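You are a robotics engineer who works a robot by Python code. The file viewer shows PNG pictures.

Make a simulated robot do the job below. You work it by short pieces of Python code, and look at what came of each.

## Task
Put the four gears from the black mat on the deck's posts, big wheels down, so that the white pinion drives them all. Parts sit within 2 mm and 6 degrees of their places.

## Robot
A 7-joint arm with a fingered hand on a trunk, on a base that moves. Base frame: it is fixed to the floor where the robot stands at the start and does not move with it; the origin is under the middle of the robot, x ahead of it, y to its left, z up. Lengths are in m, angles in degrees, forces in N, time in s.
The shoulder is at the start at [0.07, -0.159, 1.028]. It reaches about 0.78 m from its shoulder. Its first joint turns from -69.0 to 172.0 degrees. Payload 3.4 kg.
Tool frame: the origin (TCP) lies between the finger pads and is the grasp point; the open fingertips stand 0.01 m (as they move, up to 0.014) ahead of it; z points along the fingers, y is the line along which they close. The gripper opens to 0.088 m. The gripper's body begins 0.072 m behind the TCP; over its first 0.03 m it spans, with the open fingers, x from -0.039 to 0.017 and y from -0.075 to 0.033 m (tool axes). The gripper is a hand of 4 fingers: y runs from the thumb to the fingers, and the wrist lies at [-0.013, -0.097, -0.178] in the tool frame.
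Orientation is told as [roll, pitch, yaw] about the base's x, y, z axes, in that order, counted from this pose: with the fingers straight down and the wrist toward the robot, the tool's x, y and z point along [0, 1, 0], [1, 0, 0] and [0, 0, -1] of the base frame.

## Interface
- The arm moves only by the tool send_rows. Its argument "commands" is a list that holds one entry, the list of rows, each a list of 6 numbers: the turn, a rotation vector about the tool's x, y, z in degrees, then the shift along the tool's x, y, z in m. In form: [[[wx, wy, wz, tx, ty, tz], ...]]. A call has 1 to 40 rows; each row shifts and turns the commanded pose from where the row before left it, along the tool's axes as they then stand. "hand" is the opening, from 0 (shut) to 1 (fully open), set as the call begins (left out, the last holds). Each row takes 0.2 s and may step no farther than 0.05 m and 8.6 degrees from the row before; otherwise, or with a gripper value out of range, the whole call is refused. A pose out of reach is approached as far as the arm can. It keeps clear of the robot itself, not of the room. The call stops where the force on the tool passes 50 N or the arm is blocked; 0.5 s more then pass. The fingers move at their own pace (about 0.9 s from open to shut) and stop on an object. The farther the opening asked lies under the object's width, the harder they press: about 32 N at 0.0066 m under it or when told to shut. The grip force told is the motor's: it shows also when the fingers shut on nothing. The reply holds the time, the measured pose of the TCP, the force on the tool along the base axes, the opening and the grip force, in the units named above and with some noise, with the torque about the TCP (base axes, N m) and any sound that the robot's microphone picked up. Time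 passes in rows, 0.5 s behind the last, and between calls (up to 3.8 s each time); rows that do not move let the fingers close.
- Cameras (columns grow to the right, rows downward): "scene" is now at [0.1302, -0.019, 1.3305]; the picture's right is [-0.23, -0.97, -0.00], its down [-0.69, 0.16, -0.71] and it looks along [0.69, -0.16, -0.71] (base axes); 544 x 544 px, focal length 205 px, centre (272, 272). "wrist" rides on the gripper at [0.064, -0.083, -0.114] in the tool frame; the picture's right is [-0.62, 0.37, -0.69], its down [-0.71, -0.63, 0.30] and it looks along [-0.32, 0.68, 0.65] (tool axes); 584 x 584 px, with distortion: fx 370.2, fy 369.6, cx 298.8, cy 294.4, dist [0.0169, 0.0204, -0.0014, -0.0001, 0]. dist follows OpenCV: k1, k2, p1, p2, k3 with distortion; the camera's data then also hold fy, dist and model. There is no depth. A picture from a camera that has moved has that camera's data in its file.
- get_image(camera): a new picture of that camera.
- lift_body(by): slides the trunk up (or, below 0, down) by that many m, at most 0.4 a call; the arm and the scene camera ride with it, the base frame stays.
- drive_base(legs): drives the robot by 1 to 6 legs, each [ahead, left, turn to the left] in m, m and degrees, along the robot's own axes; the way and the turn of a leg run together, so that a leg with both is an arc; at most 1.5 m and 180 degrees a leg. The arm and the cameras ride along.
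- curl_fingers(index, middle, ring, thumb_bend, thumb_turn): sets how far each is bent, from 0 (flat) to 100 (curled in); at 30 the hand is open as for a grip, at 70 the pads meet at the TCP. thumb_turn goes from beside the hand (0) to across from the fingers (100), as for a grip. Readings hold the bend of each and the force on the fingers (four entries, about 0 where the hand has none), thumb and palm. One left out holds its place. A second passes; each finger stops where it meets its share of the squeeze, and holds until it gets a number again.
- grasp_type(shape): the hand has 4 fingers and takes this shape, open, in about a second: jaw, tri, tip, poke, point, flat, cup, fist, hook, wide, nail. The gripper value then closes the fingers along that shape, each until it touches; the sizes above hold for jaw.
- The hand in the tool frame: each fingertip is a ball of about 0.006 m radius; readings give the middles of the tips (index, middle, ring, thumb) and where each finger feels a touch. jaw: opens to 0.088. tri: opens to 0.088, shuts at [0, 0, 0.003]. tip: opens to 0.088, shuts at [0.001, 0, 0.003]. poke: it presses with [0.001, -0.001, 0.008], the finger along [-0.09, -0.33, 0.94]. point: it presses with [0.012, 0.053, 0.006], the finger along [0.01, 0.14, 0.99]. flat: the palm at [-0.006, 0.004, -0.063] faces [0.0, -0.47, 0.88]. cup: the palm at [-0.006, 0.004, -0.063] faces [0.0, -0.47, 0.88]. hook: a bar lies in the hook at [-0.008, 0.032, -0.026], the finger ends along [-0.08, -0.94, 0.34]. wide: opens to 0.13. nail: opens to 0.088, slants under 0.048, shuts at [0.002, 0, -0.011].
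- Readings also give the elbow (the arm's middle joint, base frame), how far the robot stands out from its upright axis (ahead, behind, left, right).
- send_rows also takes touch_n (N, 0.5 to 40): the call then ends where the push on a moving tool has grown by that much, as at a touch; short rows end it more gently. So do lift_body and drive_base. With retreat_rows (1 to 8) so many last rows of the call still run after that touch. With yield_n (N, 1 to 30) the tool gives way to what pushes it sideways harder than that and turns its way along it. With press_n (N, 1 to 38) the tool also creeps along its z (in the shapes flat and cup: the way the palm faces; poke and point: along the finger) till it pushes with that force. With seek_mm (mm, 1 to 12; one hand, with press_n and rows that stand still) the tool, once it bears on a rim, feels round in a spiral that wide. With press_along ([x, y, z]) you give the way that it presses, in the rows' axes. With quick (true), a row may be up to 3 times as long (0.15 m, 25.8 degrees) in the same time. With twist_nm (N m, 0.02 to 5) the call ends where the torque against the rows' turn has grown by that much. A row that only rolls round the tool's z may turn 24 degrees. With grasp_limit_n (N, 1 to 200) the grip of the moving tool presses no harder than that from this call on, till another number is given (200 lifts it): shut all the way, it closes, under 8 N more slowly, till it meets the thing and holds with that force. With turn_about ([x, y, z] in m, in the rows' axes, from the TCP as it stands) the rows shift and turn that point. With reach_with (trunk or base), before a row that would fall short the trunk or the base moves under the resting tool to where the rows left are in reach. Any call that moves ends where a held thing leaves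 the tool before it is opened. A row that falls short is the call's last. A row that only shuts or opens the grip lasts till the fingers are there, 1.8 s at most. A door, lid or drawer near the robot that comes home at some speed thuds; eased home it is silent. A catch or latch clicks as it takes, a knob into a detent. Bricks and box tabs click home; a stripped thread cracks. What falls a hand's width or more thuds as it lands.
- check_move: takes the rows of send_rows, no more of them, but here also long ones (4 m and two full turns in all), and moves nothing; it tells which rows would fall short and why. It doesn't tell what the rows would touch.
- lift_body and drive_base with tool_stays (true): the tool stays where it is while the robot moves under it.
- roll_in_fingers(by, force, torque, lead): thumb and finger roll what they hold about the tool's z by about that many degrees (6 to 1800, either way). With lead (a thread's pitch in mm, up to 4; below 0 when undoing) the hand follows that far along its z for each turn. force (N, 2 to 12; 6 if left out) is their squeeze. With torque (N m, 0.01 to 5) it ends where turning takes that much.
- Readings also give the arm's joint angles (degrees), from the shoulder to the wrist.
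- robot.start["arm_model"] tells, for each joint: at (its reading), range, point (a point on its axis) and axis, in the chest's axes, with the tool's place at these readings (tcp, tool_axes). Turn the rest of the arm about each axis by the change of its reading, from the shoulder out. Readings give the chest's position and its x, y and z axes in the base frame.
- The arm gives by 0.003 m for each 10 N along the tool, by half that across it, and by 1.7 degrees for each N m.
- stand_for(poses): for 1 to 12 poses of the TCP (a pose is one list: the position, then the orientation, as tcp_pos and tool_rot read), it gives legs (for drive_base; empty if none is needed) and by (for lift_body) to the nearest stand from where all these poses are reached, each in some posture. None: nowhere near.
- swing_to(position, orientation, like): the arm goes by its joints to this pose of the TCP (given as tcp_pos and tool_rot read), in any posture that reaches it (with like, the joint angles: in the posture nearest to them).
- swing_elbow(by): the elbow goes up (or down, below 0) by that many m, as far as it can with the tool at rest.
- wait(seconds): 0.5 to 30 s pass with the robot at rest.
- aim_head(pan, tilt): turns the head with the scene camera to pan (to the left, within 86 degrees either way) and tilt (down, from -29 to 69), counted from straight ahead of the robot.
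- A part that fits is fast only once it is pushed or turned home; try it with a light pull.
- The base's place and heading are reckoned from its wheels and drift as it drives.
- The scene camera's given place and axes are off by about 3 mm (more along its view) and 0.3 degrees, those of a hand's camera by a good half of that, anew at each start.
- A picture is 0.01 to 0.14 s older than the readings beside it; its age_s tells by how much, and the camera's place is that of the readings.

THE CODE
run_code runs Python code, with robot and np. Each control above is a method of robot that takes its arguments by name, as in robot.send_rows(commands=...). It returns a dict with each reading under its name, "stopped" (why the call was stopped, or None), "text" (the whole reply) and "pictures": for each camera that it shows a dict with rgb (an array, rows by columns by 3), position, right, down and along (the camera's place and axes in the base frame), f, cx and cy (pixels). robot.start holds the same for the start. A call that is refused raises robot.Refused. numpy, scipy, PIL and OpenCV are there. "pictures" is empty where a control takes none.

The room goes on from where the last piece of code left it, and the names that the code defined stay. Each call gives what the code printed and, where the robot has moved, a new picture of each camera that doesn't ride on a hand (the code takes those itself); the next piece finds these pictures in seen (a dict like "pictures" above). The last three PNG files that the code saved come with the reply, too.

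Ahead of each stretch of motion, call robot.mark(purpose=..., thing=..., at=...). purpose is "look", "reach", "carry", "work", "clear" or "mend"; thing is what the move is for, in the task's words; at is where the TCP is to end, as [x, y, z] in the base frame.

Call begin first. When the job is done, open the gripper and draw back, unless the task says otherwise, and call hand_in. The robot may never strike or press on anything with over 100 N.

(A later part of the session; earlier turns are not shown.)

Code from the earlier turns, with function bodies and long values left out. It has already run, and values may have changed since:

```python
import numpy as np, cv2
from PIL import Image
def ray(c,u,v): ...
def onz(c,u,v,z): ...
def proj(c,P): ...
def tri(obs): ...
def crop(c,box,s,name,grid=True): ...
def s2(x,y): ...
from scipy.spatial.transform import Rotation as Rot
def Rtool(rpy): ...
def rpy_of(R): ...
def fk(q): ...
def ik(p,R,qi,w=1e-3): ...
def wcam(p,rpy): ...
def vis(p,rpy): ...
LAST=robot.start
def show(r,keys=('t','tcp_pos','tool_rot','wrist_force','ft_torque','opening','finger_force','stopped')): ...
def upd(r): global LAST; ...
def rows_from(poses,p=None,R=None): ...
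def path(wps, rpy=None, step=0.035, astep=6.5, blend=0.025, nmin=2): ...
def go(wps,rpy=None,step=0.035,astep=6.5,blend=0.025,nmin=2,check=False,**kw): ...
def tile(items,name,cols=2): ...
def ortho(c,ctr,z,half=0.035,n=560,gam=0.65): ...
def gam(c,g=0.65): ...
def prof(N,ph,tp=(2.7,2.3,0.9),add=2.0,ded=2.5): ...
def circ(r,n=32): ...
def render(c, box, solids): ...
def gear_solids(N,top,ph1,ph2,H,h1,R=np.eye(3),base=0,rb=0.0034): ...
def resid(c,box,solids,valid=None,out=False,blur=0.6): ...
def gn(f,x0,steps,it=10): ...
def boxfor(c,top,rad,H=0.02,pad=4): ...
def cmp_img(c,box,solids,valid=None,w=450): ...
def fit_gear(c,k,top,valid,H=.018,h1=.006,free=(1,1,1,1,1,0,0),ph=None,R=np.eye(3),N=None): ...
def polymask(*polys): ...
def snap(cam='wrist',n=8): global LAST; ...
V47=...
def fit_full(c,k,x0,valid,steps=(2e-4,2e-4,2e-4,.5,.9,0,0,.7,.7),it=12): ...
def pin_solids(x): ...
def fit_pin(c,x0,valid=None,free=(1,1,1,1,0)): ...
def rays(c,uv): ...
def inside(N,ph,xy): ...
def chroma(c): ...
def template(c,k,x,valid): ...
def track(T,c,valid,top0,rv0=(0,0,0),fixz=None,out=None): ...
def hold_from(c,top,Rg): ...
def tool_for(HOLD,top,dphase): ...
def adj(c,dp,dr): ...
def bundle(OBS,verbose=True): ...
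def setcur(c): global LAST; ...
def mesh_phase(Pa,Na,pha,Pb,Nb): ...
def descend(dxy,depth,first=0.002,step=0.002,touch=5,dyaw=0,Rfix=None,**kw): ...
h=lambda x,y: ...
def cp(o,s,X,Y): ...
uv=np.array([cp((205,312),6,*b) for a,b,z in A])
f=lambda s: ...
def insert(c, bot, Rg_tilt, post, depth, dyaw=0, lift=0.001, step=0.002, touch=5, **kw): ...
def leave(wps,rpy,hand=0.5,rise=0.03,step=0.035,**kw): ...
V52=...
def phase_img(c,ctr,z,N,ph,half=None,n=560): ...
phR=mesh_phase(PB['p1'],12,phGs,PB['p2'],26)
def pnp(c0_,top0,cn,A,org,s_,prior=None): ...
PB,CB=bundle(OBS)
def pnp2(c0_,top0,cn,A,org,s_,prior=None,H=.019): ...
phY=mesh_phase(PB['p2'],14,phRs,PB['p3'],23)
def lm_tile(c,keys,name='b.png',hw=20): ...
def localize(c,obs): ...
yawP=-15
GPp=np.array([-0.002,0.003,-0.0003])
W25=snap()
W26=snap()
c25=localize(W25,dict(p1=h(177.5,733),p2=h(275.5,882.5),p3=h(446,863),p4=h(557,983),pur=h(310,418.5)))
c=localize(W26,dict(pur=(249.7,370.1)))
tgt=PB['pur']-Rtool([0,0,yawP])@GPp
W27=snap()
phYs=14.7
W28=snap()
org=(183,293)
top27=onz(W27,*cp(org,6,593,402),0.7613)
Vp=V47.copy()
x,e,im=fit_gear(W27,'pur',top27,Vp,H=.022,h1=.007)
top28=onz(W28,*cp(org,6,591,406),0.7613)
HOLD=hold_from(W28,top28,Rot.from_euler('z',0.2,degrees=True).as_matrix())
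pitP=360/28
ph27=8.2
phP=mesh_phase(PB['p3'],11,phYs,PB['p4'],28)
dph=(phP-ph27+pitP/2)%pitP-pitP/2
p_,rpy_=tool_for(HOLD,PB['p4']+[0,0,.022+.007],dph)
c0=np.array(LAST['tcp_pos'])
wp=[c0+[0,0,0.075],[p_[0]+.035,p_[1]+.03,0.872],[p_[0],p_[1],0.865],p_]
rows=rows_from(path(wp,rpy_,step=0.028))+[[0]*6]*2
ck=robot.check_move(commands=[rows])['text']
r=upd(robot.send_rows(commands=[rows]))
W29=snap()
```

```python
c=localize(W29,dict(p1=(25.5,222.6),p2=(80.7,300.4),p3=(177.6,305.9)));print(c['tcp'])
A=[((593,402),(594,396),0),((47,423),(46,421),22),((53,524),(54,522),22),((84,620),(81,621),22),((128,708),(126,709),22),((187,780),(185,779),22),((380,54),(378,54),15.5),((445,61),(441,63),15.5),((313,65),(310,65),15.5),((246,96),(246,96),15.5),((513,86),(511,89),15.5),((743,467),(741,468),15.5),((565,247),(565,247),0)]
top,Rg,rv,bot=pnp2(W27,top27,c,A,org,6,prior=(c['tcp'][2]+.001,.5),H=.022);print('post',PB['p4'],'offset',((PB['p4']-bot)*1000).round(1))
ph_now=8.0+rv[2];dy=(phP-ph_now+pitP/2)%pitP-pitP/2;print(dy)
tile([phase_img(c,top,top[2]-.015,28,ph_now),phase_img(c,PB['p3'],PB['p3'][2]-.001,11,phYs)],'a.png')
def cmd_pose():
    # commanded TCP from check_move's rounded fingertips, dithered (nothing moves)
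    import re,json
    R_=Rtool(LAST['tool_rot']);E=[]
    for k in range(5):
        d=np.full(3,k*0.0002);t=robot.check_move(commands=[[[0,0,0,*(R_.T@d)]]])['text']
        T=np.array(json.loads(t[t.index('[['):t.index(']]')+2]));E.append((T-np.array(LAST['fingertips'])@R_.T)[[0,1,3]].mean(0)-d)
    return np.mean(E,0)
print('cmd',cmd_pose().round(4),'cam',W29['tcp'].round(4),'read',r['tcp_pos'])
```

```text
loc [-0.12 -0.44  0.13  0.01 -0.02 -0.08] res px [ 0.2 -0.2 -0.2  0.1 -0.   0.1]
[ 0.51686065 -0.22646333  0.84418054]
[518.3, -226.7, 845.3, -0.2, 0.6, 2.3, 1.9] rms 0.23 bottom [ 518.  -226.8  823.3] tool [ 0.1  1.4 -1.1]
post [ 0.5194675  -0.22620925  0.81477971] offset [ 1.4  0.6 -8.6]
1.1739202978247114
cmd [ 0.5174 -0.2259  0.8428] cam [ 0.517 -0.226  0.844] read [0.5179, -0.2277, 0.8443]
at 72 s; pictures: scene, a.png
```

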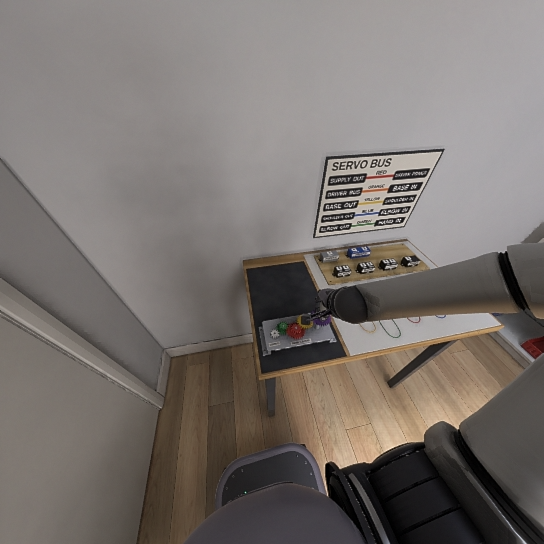

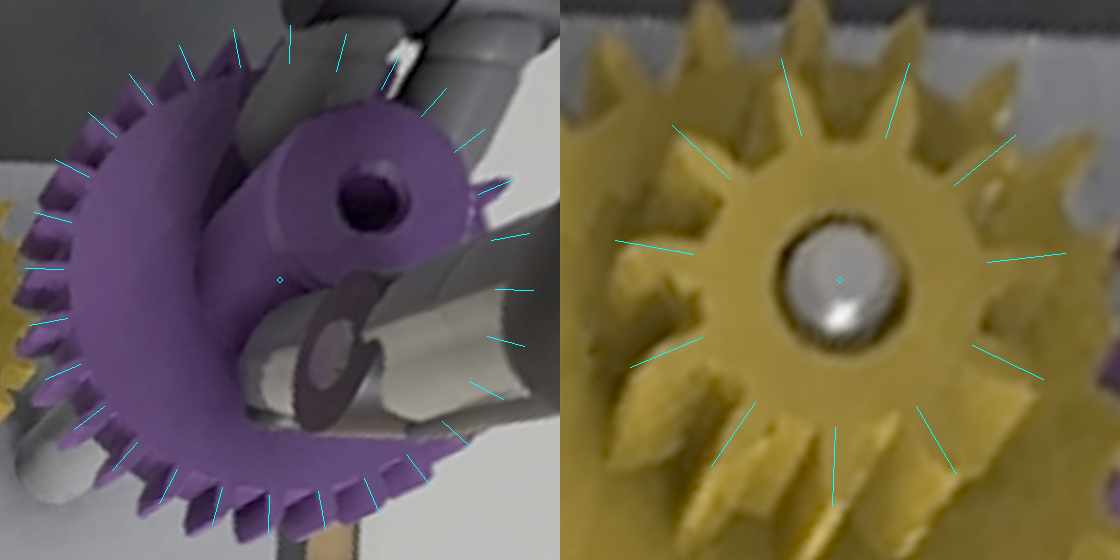

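```python
r=insert(c,bot+[0.0002,0.0002,0],(-0.1,0.4),PB['p4'],0.030,dyaw=1.5,lift=-0.003)
W30=snap();crop(gam(W30),(130,270,350,460),6,'a.png')
```

```text
{'t': 76.0, 'tcp_pos': [0.5183, -0.2242, 0.8152], 'tool_rot': [0.0, -0.6, -10.5], 'wrist_force': [-1.3, 0.6, 1.9], 'ft_torque': [-0.03, 0.01, -0.03], 'opening': 0.0136, 'finger_force': 15.3, 'stopped': "stopped in row 16: the force on the tool changed by as much as was asked; the commanded pose now lies on the row's line, as far along as the tool got"}
{'finger forces': [6.0, 6.8, 0.0, 0.1, 13.2, 0.1], 'touch': [[0.006, 0.0095, 0.0036], [-0.0057, 0.0076, 0.004], None, [0.0004, -0.0108, 0.0012]]}
[]
settled [ 0.519  -0.2244  0.8171] [  0.06  -0.63 -10.43] sd [0. 0. 0.]
at 76 s; pictures: scene, a.png
```

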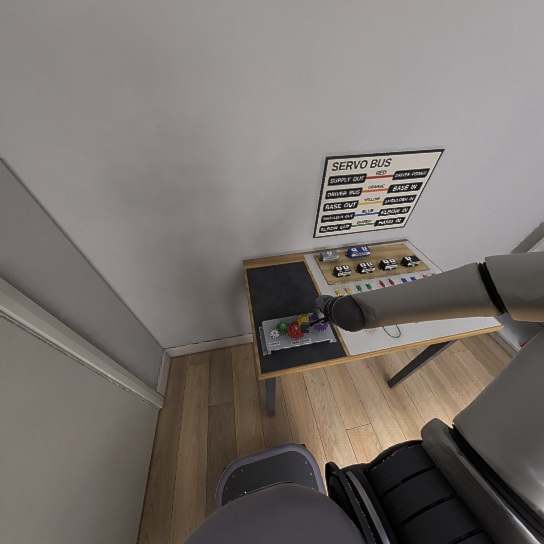

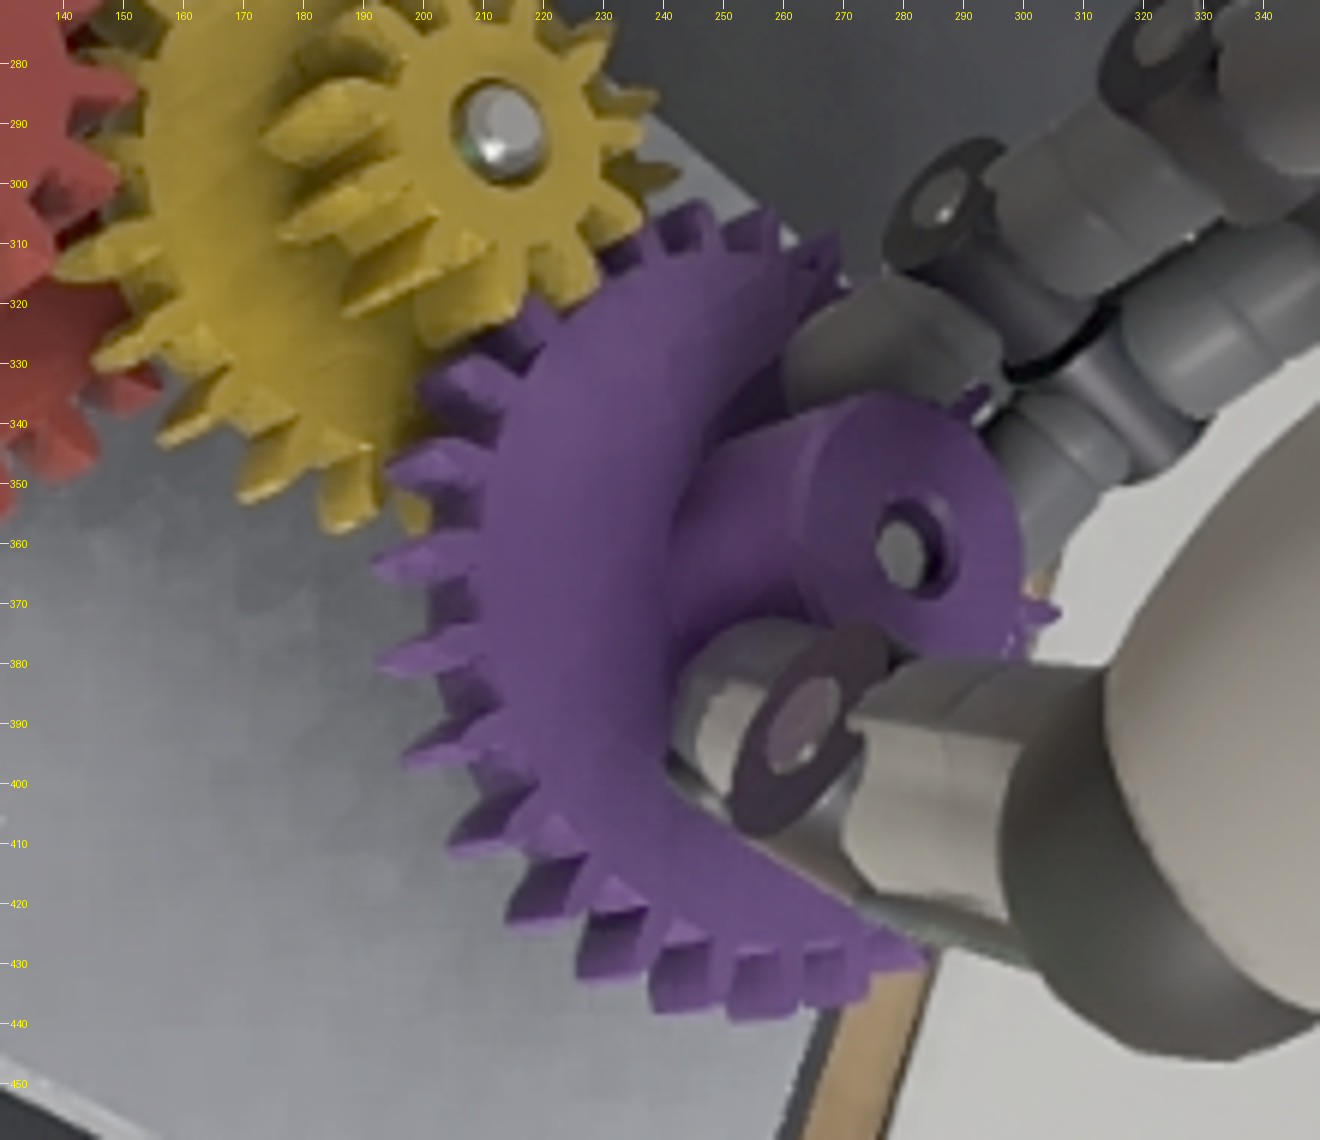

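```python
pts={'pin':(PB['pin'],.016),'g':(PB['s1']+[0,0,.008],.024),'r':(PB['s2']+[0,0,.008],.03),'y':(PB['s3']+[0,0,.008],.027),'p':(PB['s4']+[0,0,.008],.032)}
res=[]
for x in np.arange(.53,.62,.01):
 for y in np.arange(-.26,-.12,.01):
  for z in (.89,.9,.91,.92,.93):
   for yaw in (-25,-18,-10):
    o=vis([x,y,z],[0,0,yaw])
    if min(o.values())>0: res.append((np.linalg.norm([x-.519,y+.224,z-.816]),x,y,z,yaw))
res.sort();print(np.round(res[:6],3))
_,x,y,z,yaw=res[0]
robot.mark(purpose='clear',thing='purple gear',at=[x,y,z])
r=leave([[x,y,z]],[0,0,yaw],hand=1.0,rise=0.02,step=0.03)
W31=snap();Image.fromarray(gam(W31)['rgb']).resize((1168,1168),Image.BICUBIC).save('w.png')
uv=proj(W31,[v[0] for v in pts.values()]);bx=np.r_[uv.min(0)-[35,60],uv.max(0)+[60,65]].clip(0,584).astype(int);crop(gam(W31),tuple(bx),4,'a.png')
```

```text
[]
Traceback (most recent call last):
  File "code67", line 11, in <module>
    _,x,y,z,yaw=res[0]
                ~~~^^^
IndexError: list index out of range
at 76 s; pictures: none, as the robot has not moved
```

```python
res=[]
for x in np.arange(.51,.66,.015):
 for y in np.arange(-.30,-.10,.015):
  for z in (.88,.9,.92,.94,.96):
   for yaw in (-45,-35,-25,-10):
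    o=vis([x,y,z],[0,0,yaw])
    if min(o.values())>0: res.append((np.linalg.norm([x-.519,y+.224,z-.816])+abs(yaw+10)*.0007,x,y,z,yaw))
res.sort();print(np.round(res[:12],3))
for q in res[:6]: go([np.array(LAST['tcp_pos'])+[0,0,.035],q[1:4]],[0,0,q[4]],check=True)
```

```text
[[  0.152   0.51   -0.15    0.92  -45.   ]
 [  0.162   0.51   -0.135   0.92  -45.   ]
 [  0.177   0.51   -0.135   0.94  -45.   ]
 [  0.187   0.51   -0.12    0.94  -45.   ]
 [  0.194   0.51   -0.135   0.96  -45.   ]
 [  0.202   0.51   -0.12    0.96  -45.   ]
 [  0.212   0.51   -0.105   0.96  -45.   ]]
every row is in reach
fingertips at the last pose, as now bent (base frame): [[0.523, -0.153, 0.915], [0.512, -0.164, 0.915], [0.493, -0.164, 0.973], [0.5, -0.14, 0.916]]
every row is in reach
fingertips at the last pose, as now bent (base frame): [[0.523, -0.138, 0.915], [0.512, -0.149, 0.915], [0.493, -0.149, 0.973], [0.5, -0.125, 0.916]]
every row is in reach
fingertips at the last pose, as now bent (base frame): [[0.523, -0.138, 0.935], [0.512, -0.149, 0.935], [0.493, -0.149, 0.993], [0.5, -0.126, 0.936]]
every row is in reach
fingertips at the last pose, as now bent (base frame): [[0.523, -0.123, 0.935], [0.513, -0.134, 0.935], [0.493, -0.134, 0.993], [0.501, -0.111, 0.936]]
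every row is in reach
fingertips at the last pose, as now bent (base frame): [[0.523, -0.138, 0.955], [0.512, -0.149, 0.955], [0.493, -0.149, 1.013], [0.5, -0.126, 0.956]]
every row is in reach
fingertips at the last pose, as now bent (base frame): [[0.523, -0.123, 0.955], [0.513, -0.134, 0.955], [0.493, -0.134, 1.013], [0.501, -0.111, 0.956]]
at 76 s; pictures: scene
```

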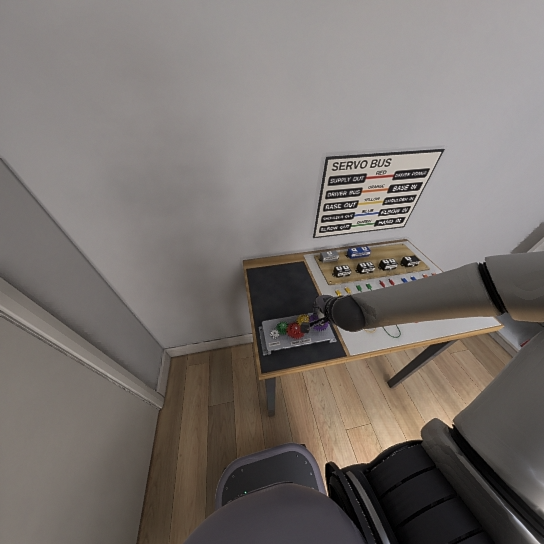

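```python
for q in ([.52,-.21,.91,-20],[.52,-.20,.92,-25],[.52,-.19,.92,-30]): print(q,{k:round(v,1) for k,v in vis(q[:3],[0,0,q[3]]).items()},proj(wcam(q[:3],[0,0,q[3]]),[v[0] for v in pts.values()]).round(0).tolist())
robot.mark(purpose='clear',thing='purple gear',at=[.52,-.20,.92])
r=leave([[.52,-.20,.92]],[0,0,-25],hand=1.0,rise=0.02,step=0.03)
W31=snap();Image.fromarray(gam(W31)['rgb']).resize((1168,1168),Image.BICUBIC).save('w.png')
uv=proj(W31,[v[0] for v in pts.values()]);bx=np.r_[uv.min(0)-[35,60],uv.max(0)+[60,65]].clip(0,584).astype(int);crop(gam(W31),tuple(bx),4,'a.png')
```

```text
[0.52, -0.21, 0.91, -20] {'pin': 0, 'g': 0, 'r': 0, 'y': np.float64(1.6), 'p': 0} [[-88.0, 318.0], [4.0, 321.0], [55.0, 375.0], [132.0, 364.0], [184.0, 404.0]]
[0.52, -0.2, 0.92, -25] {'pin': 0, 'g': 0, 'r': np.float64(1.7), 'y': np.float64(1.6), 'p': 0} [[-75.0, 348.0], [12.0, 343.0], [67.0, 390.0], [138.0, 373.0], [191.0, 407.0]]
[0.52, -0.19, 0.92, -30] {'pin': 0, 'g': 0, 'r': np.float64(1.7), 'y': np.float64(1.5), 'p': 0} [[-57.0, 370.0], [26.0, 357.0], [84.0, 399.0], [151.0, 376.0], [205.0, 405.0]]
every row is in reach
{'t': 79.6, 'tcp_pos': [0.52, -0.1997, 0.9185], 'tool_rot': [0.2, 0.3, -25.0], 'wrist_force': [0.1, 0.7, 0.3], 'ft_torque': [-0.01, 0.0, 0.04], 'opening': 0.0881, 'finger_force': 0.1, 'stopped': None}
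settled [ 0.5197 -0.2001  0.9205] [  0.27   0.36 -24.95] sd [0. 0. 0.]
at 80 s; pictures: scene, w.png, a.png
```

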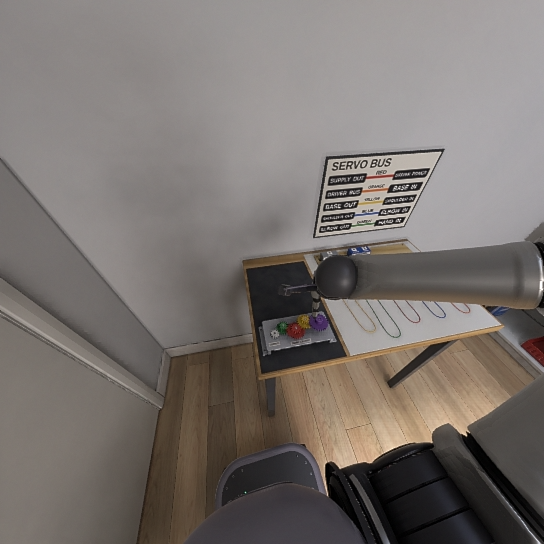

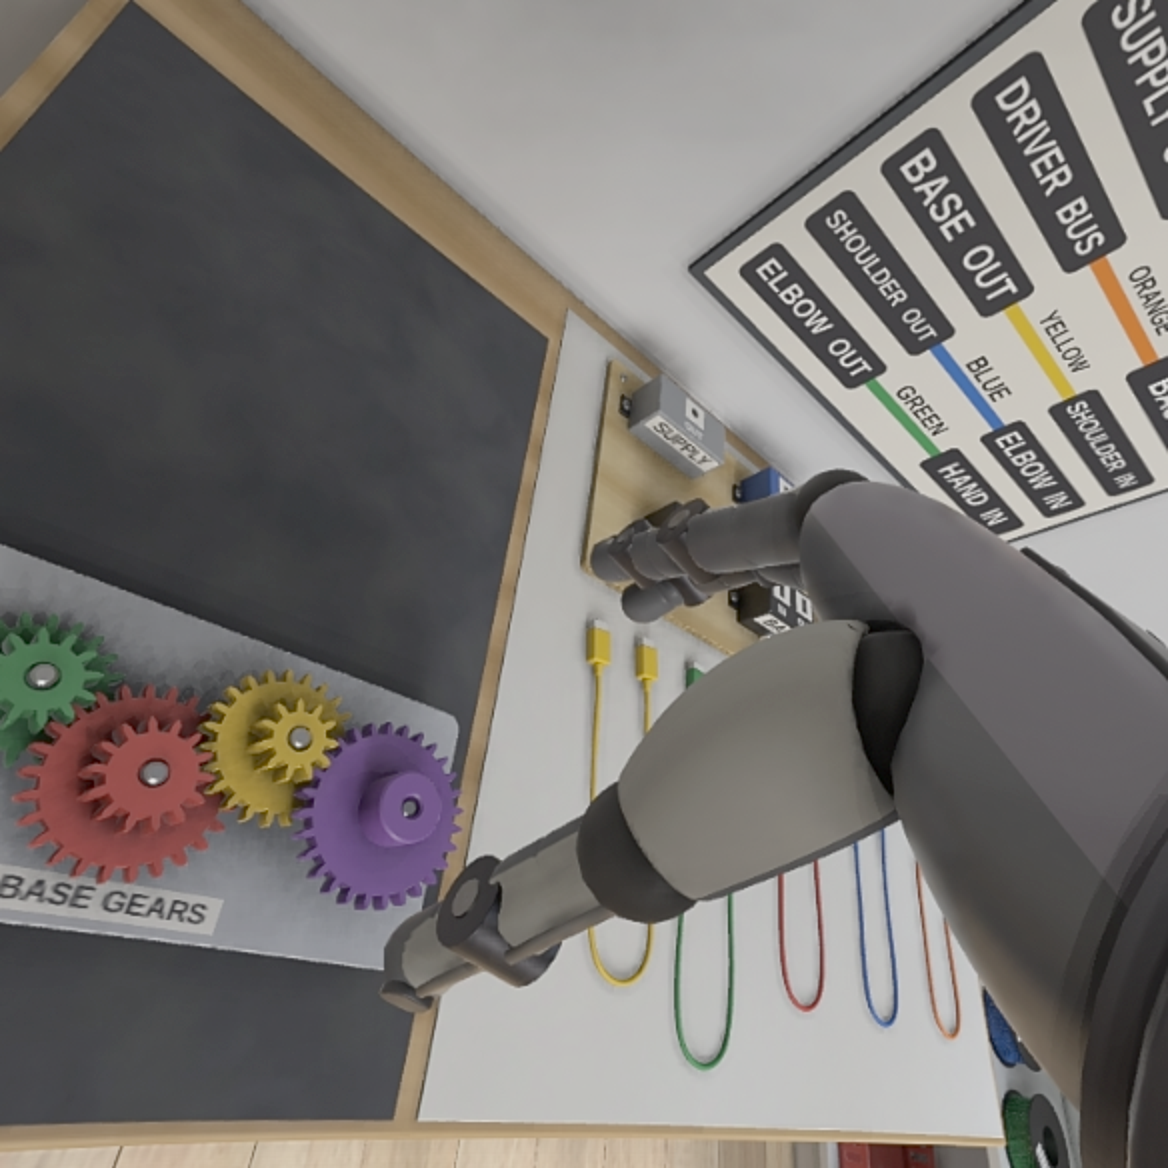

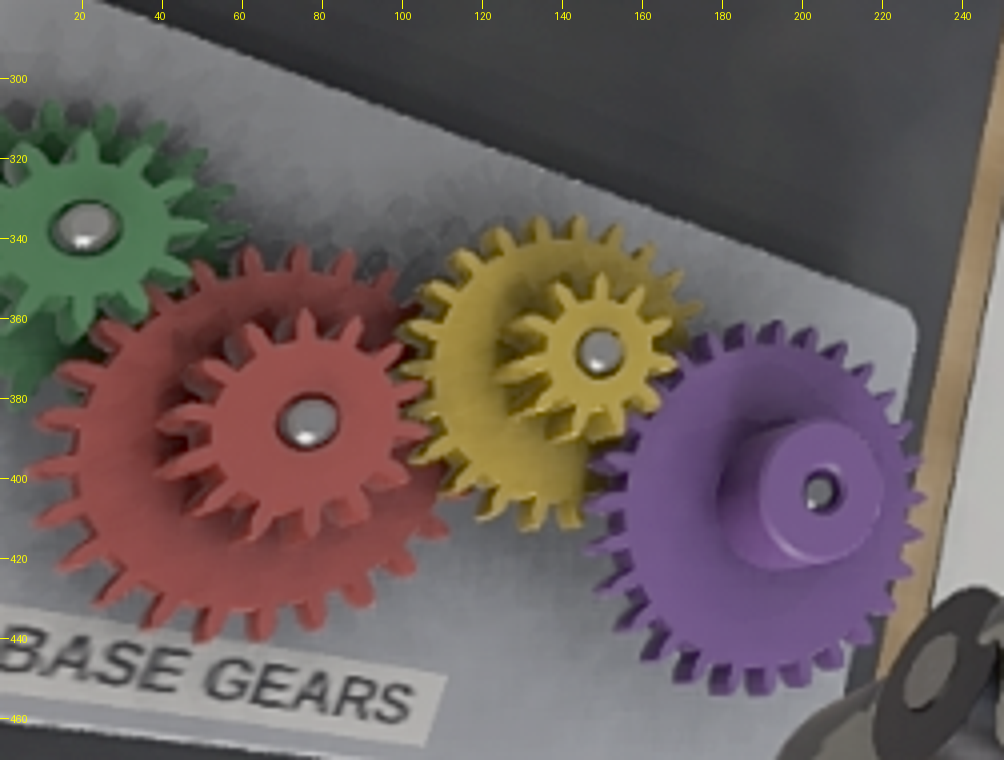

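```python
c=localize(W31,dict(p1=cp((0,280),4,89,225),p2=cp((0,280),4,313,420),p3=cp((0,280),4,604,350),p4=cp((0,280),4,819,492)))
print('purple bore if seated',proj(c,PB['s4']+[0,0,.022]).round(1),'if 2 mm high',proj(c,PB['s4']+[0,0,.024]).round(1),'seen',np.round(cp((0,280),4,824,489),1))
tile([phase_img(c,PB['s4'],PB['s4'][2]+.007,28,11.5),phase_img(c,PB['s3'],PB['s3'][2]+.007,23,phY),phase_img(c,PB['s2'],PB['s2'][2]+.007,26,phR)],'a.png',3)
crop(gam(snap('scene')),(245,290,355,370),9,'b.png')
```

```text
loc [-0.59  0.54 -1.98  0.09  0.01 -0.13] res px [ 0.2 -0.4  0.1  0.3 -0.3  0.2 -0.2  0.1]
purple bore if seated [[205.6 402.2]] if 2 mm high [[207.3 401.9]] seen [205.5 401.8]
at 80 s; pictures: a.png, b.png
```

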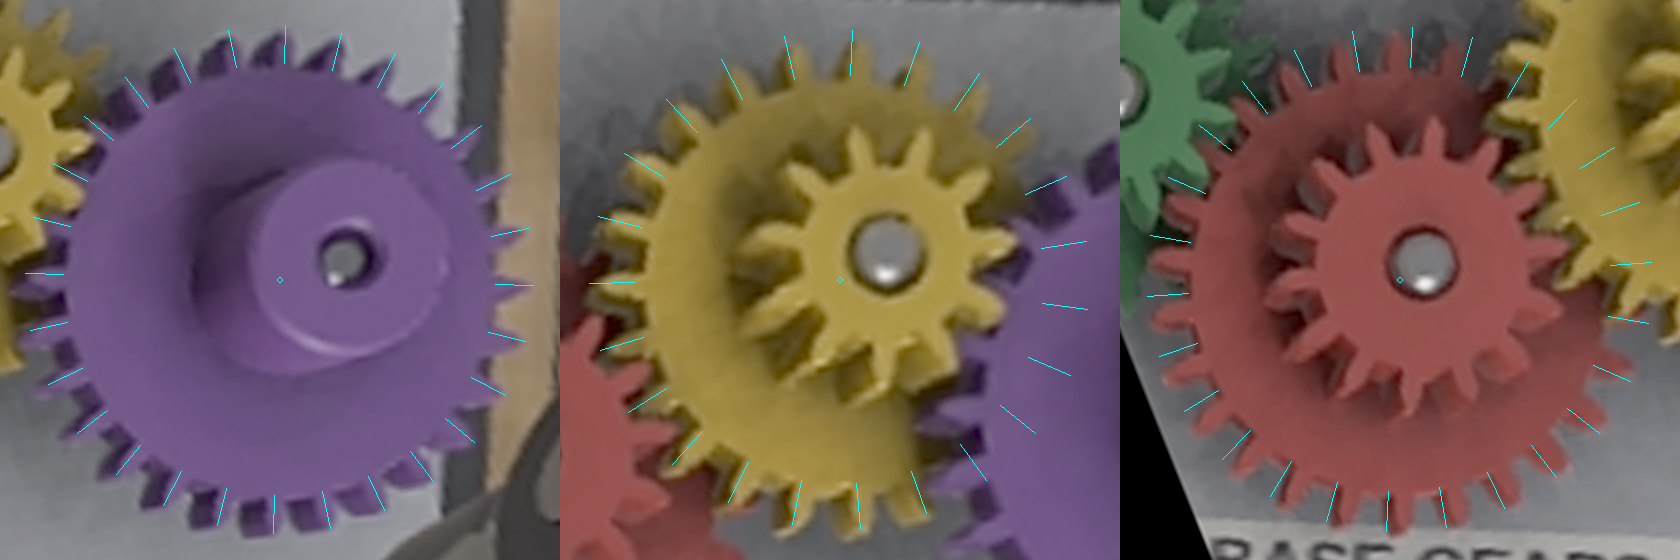

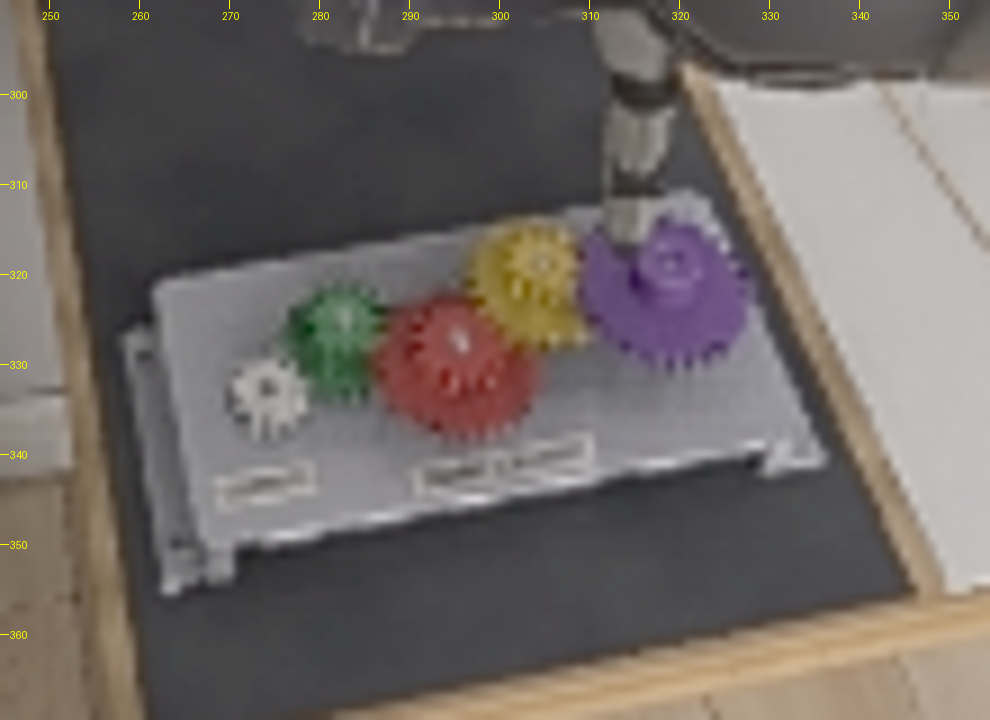

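Request:
hand_in()

```text
Handed in.
```

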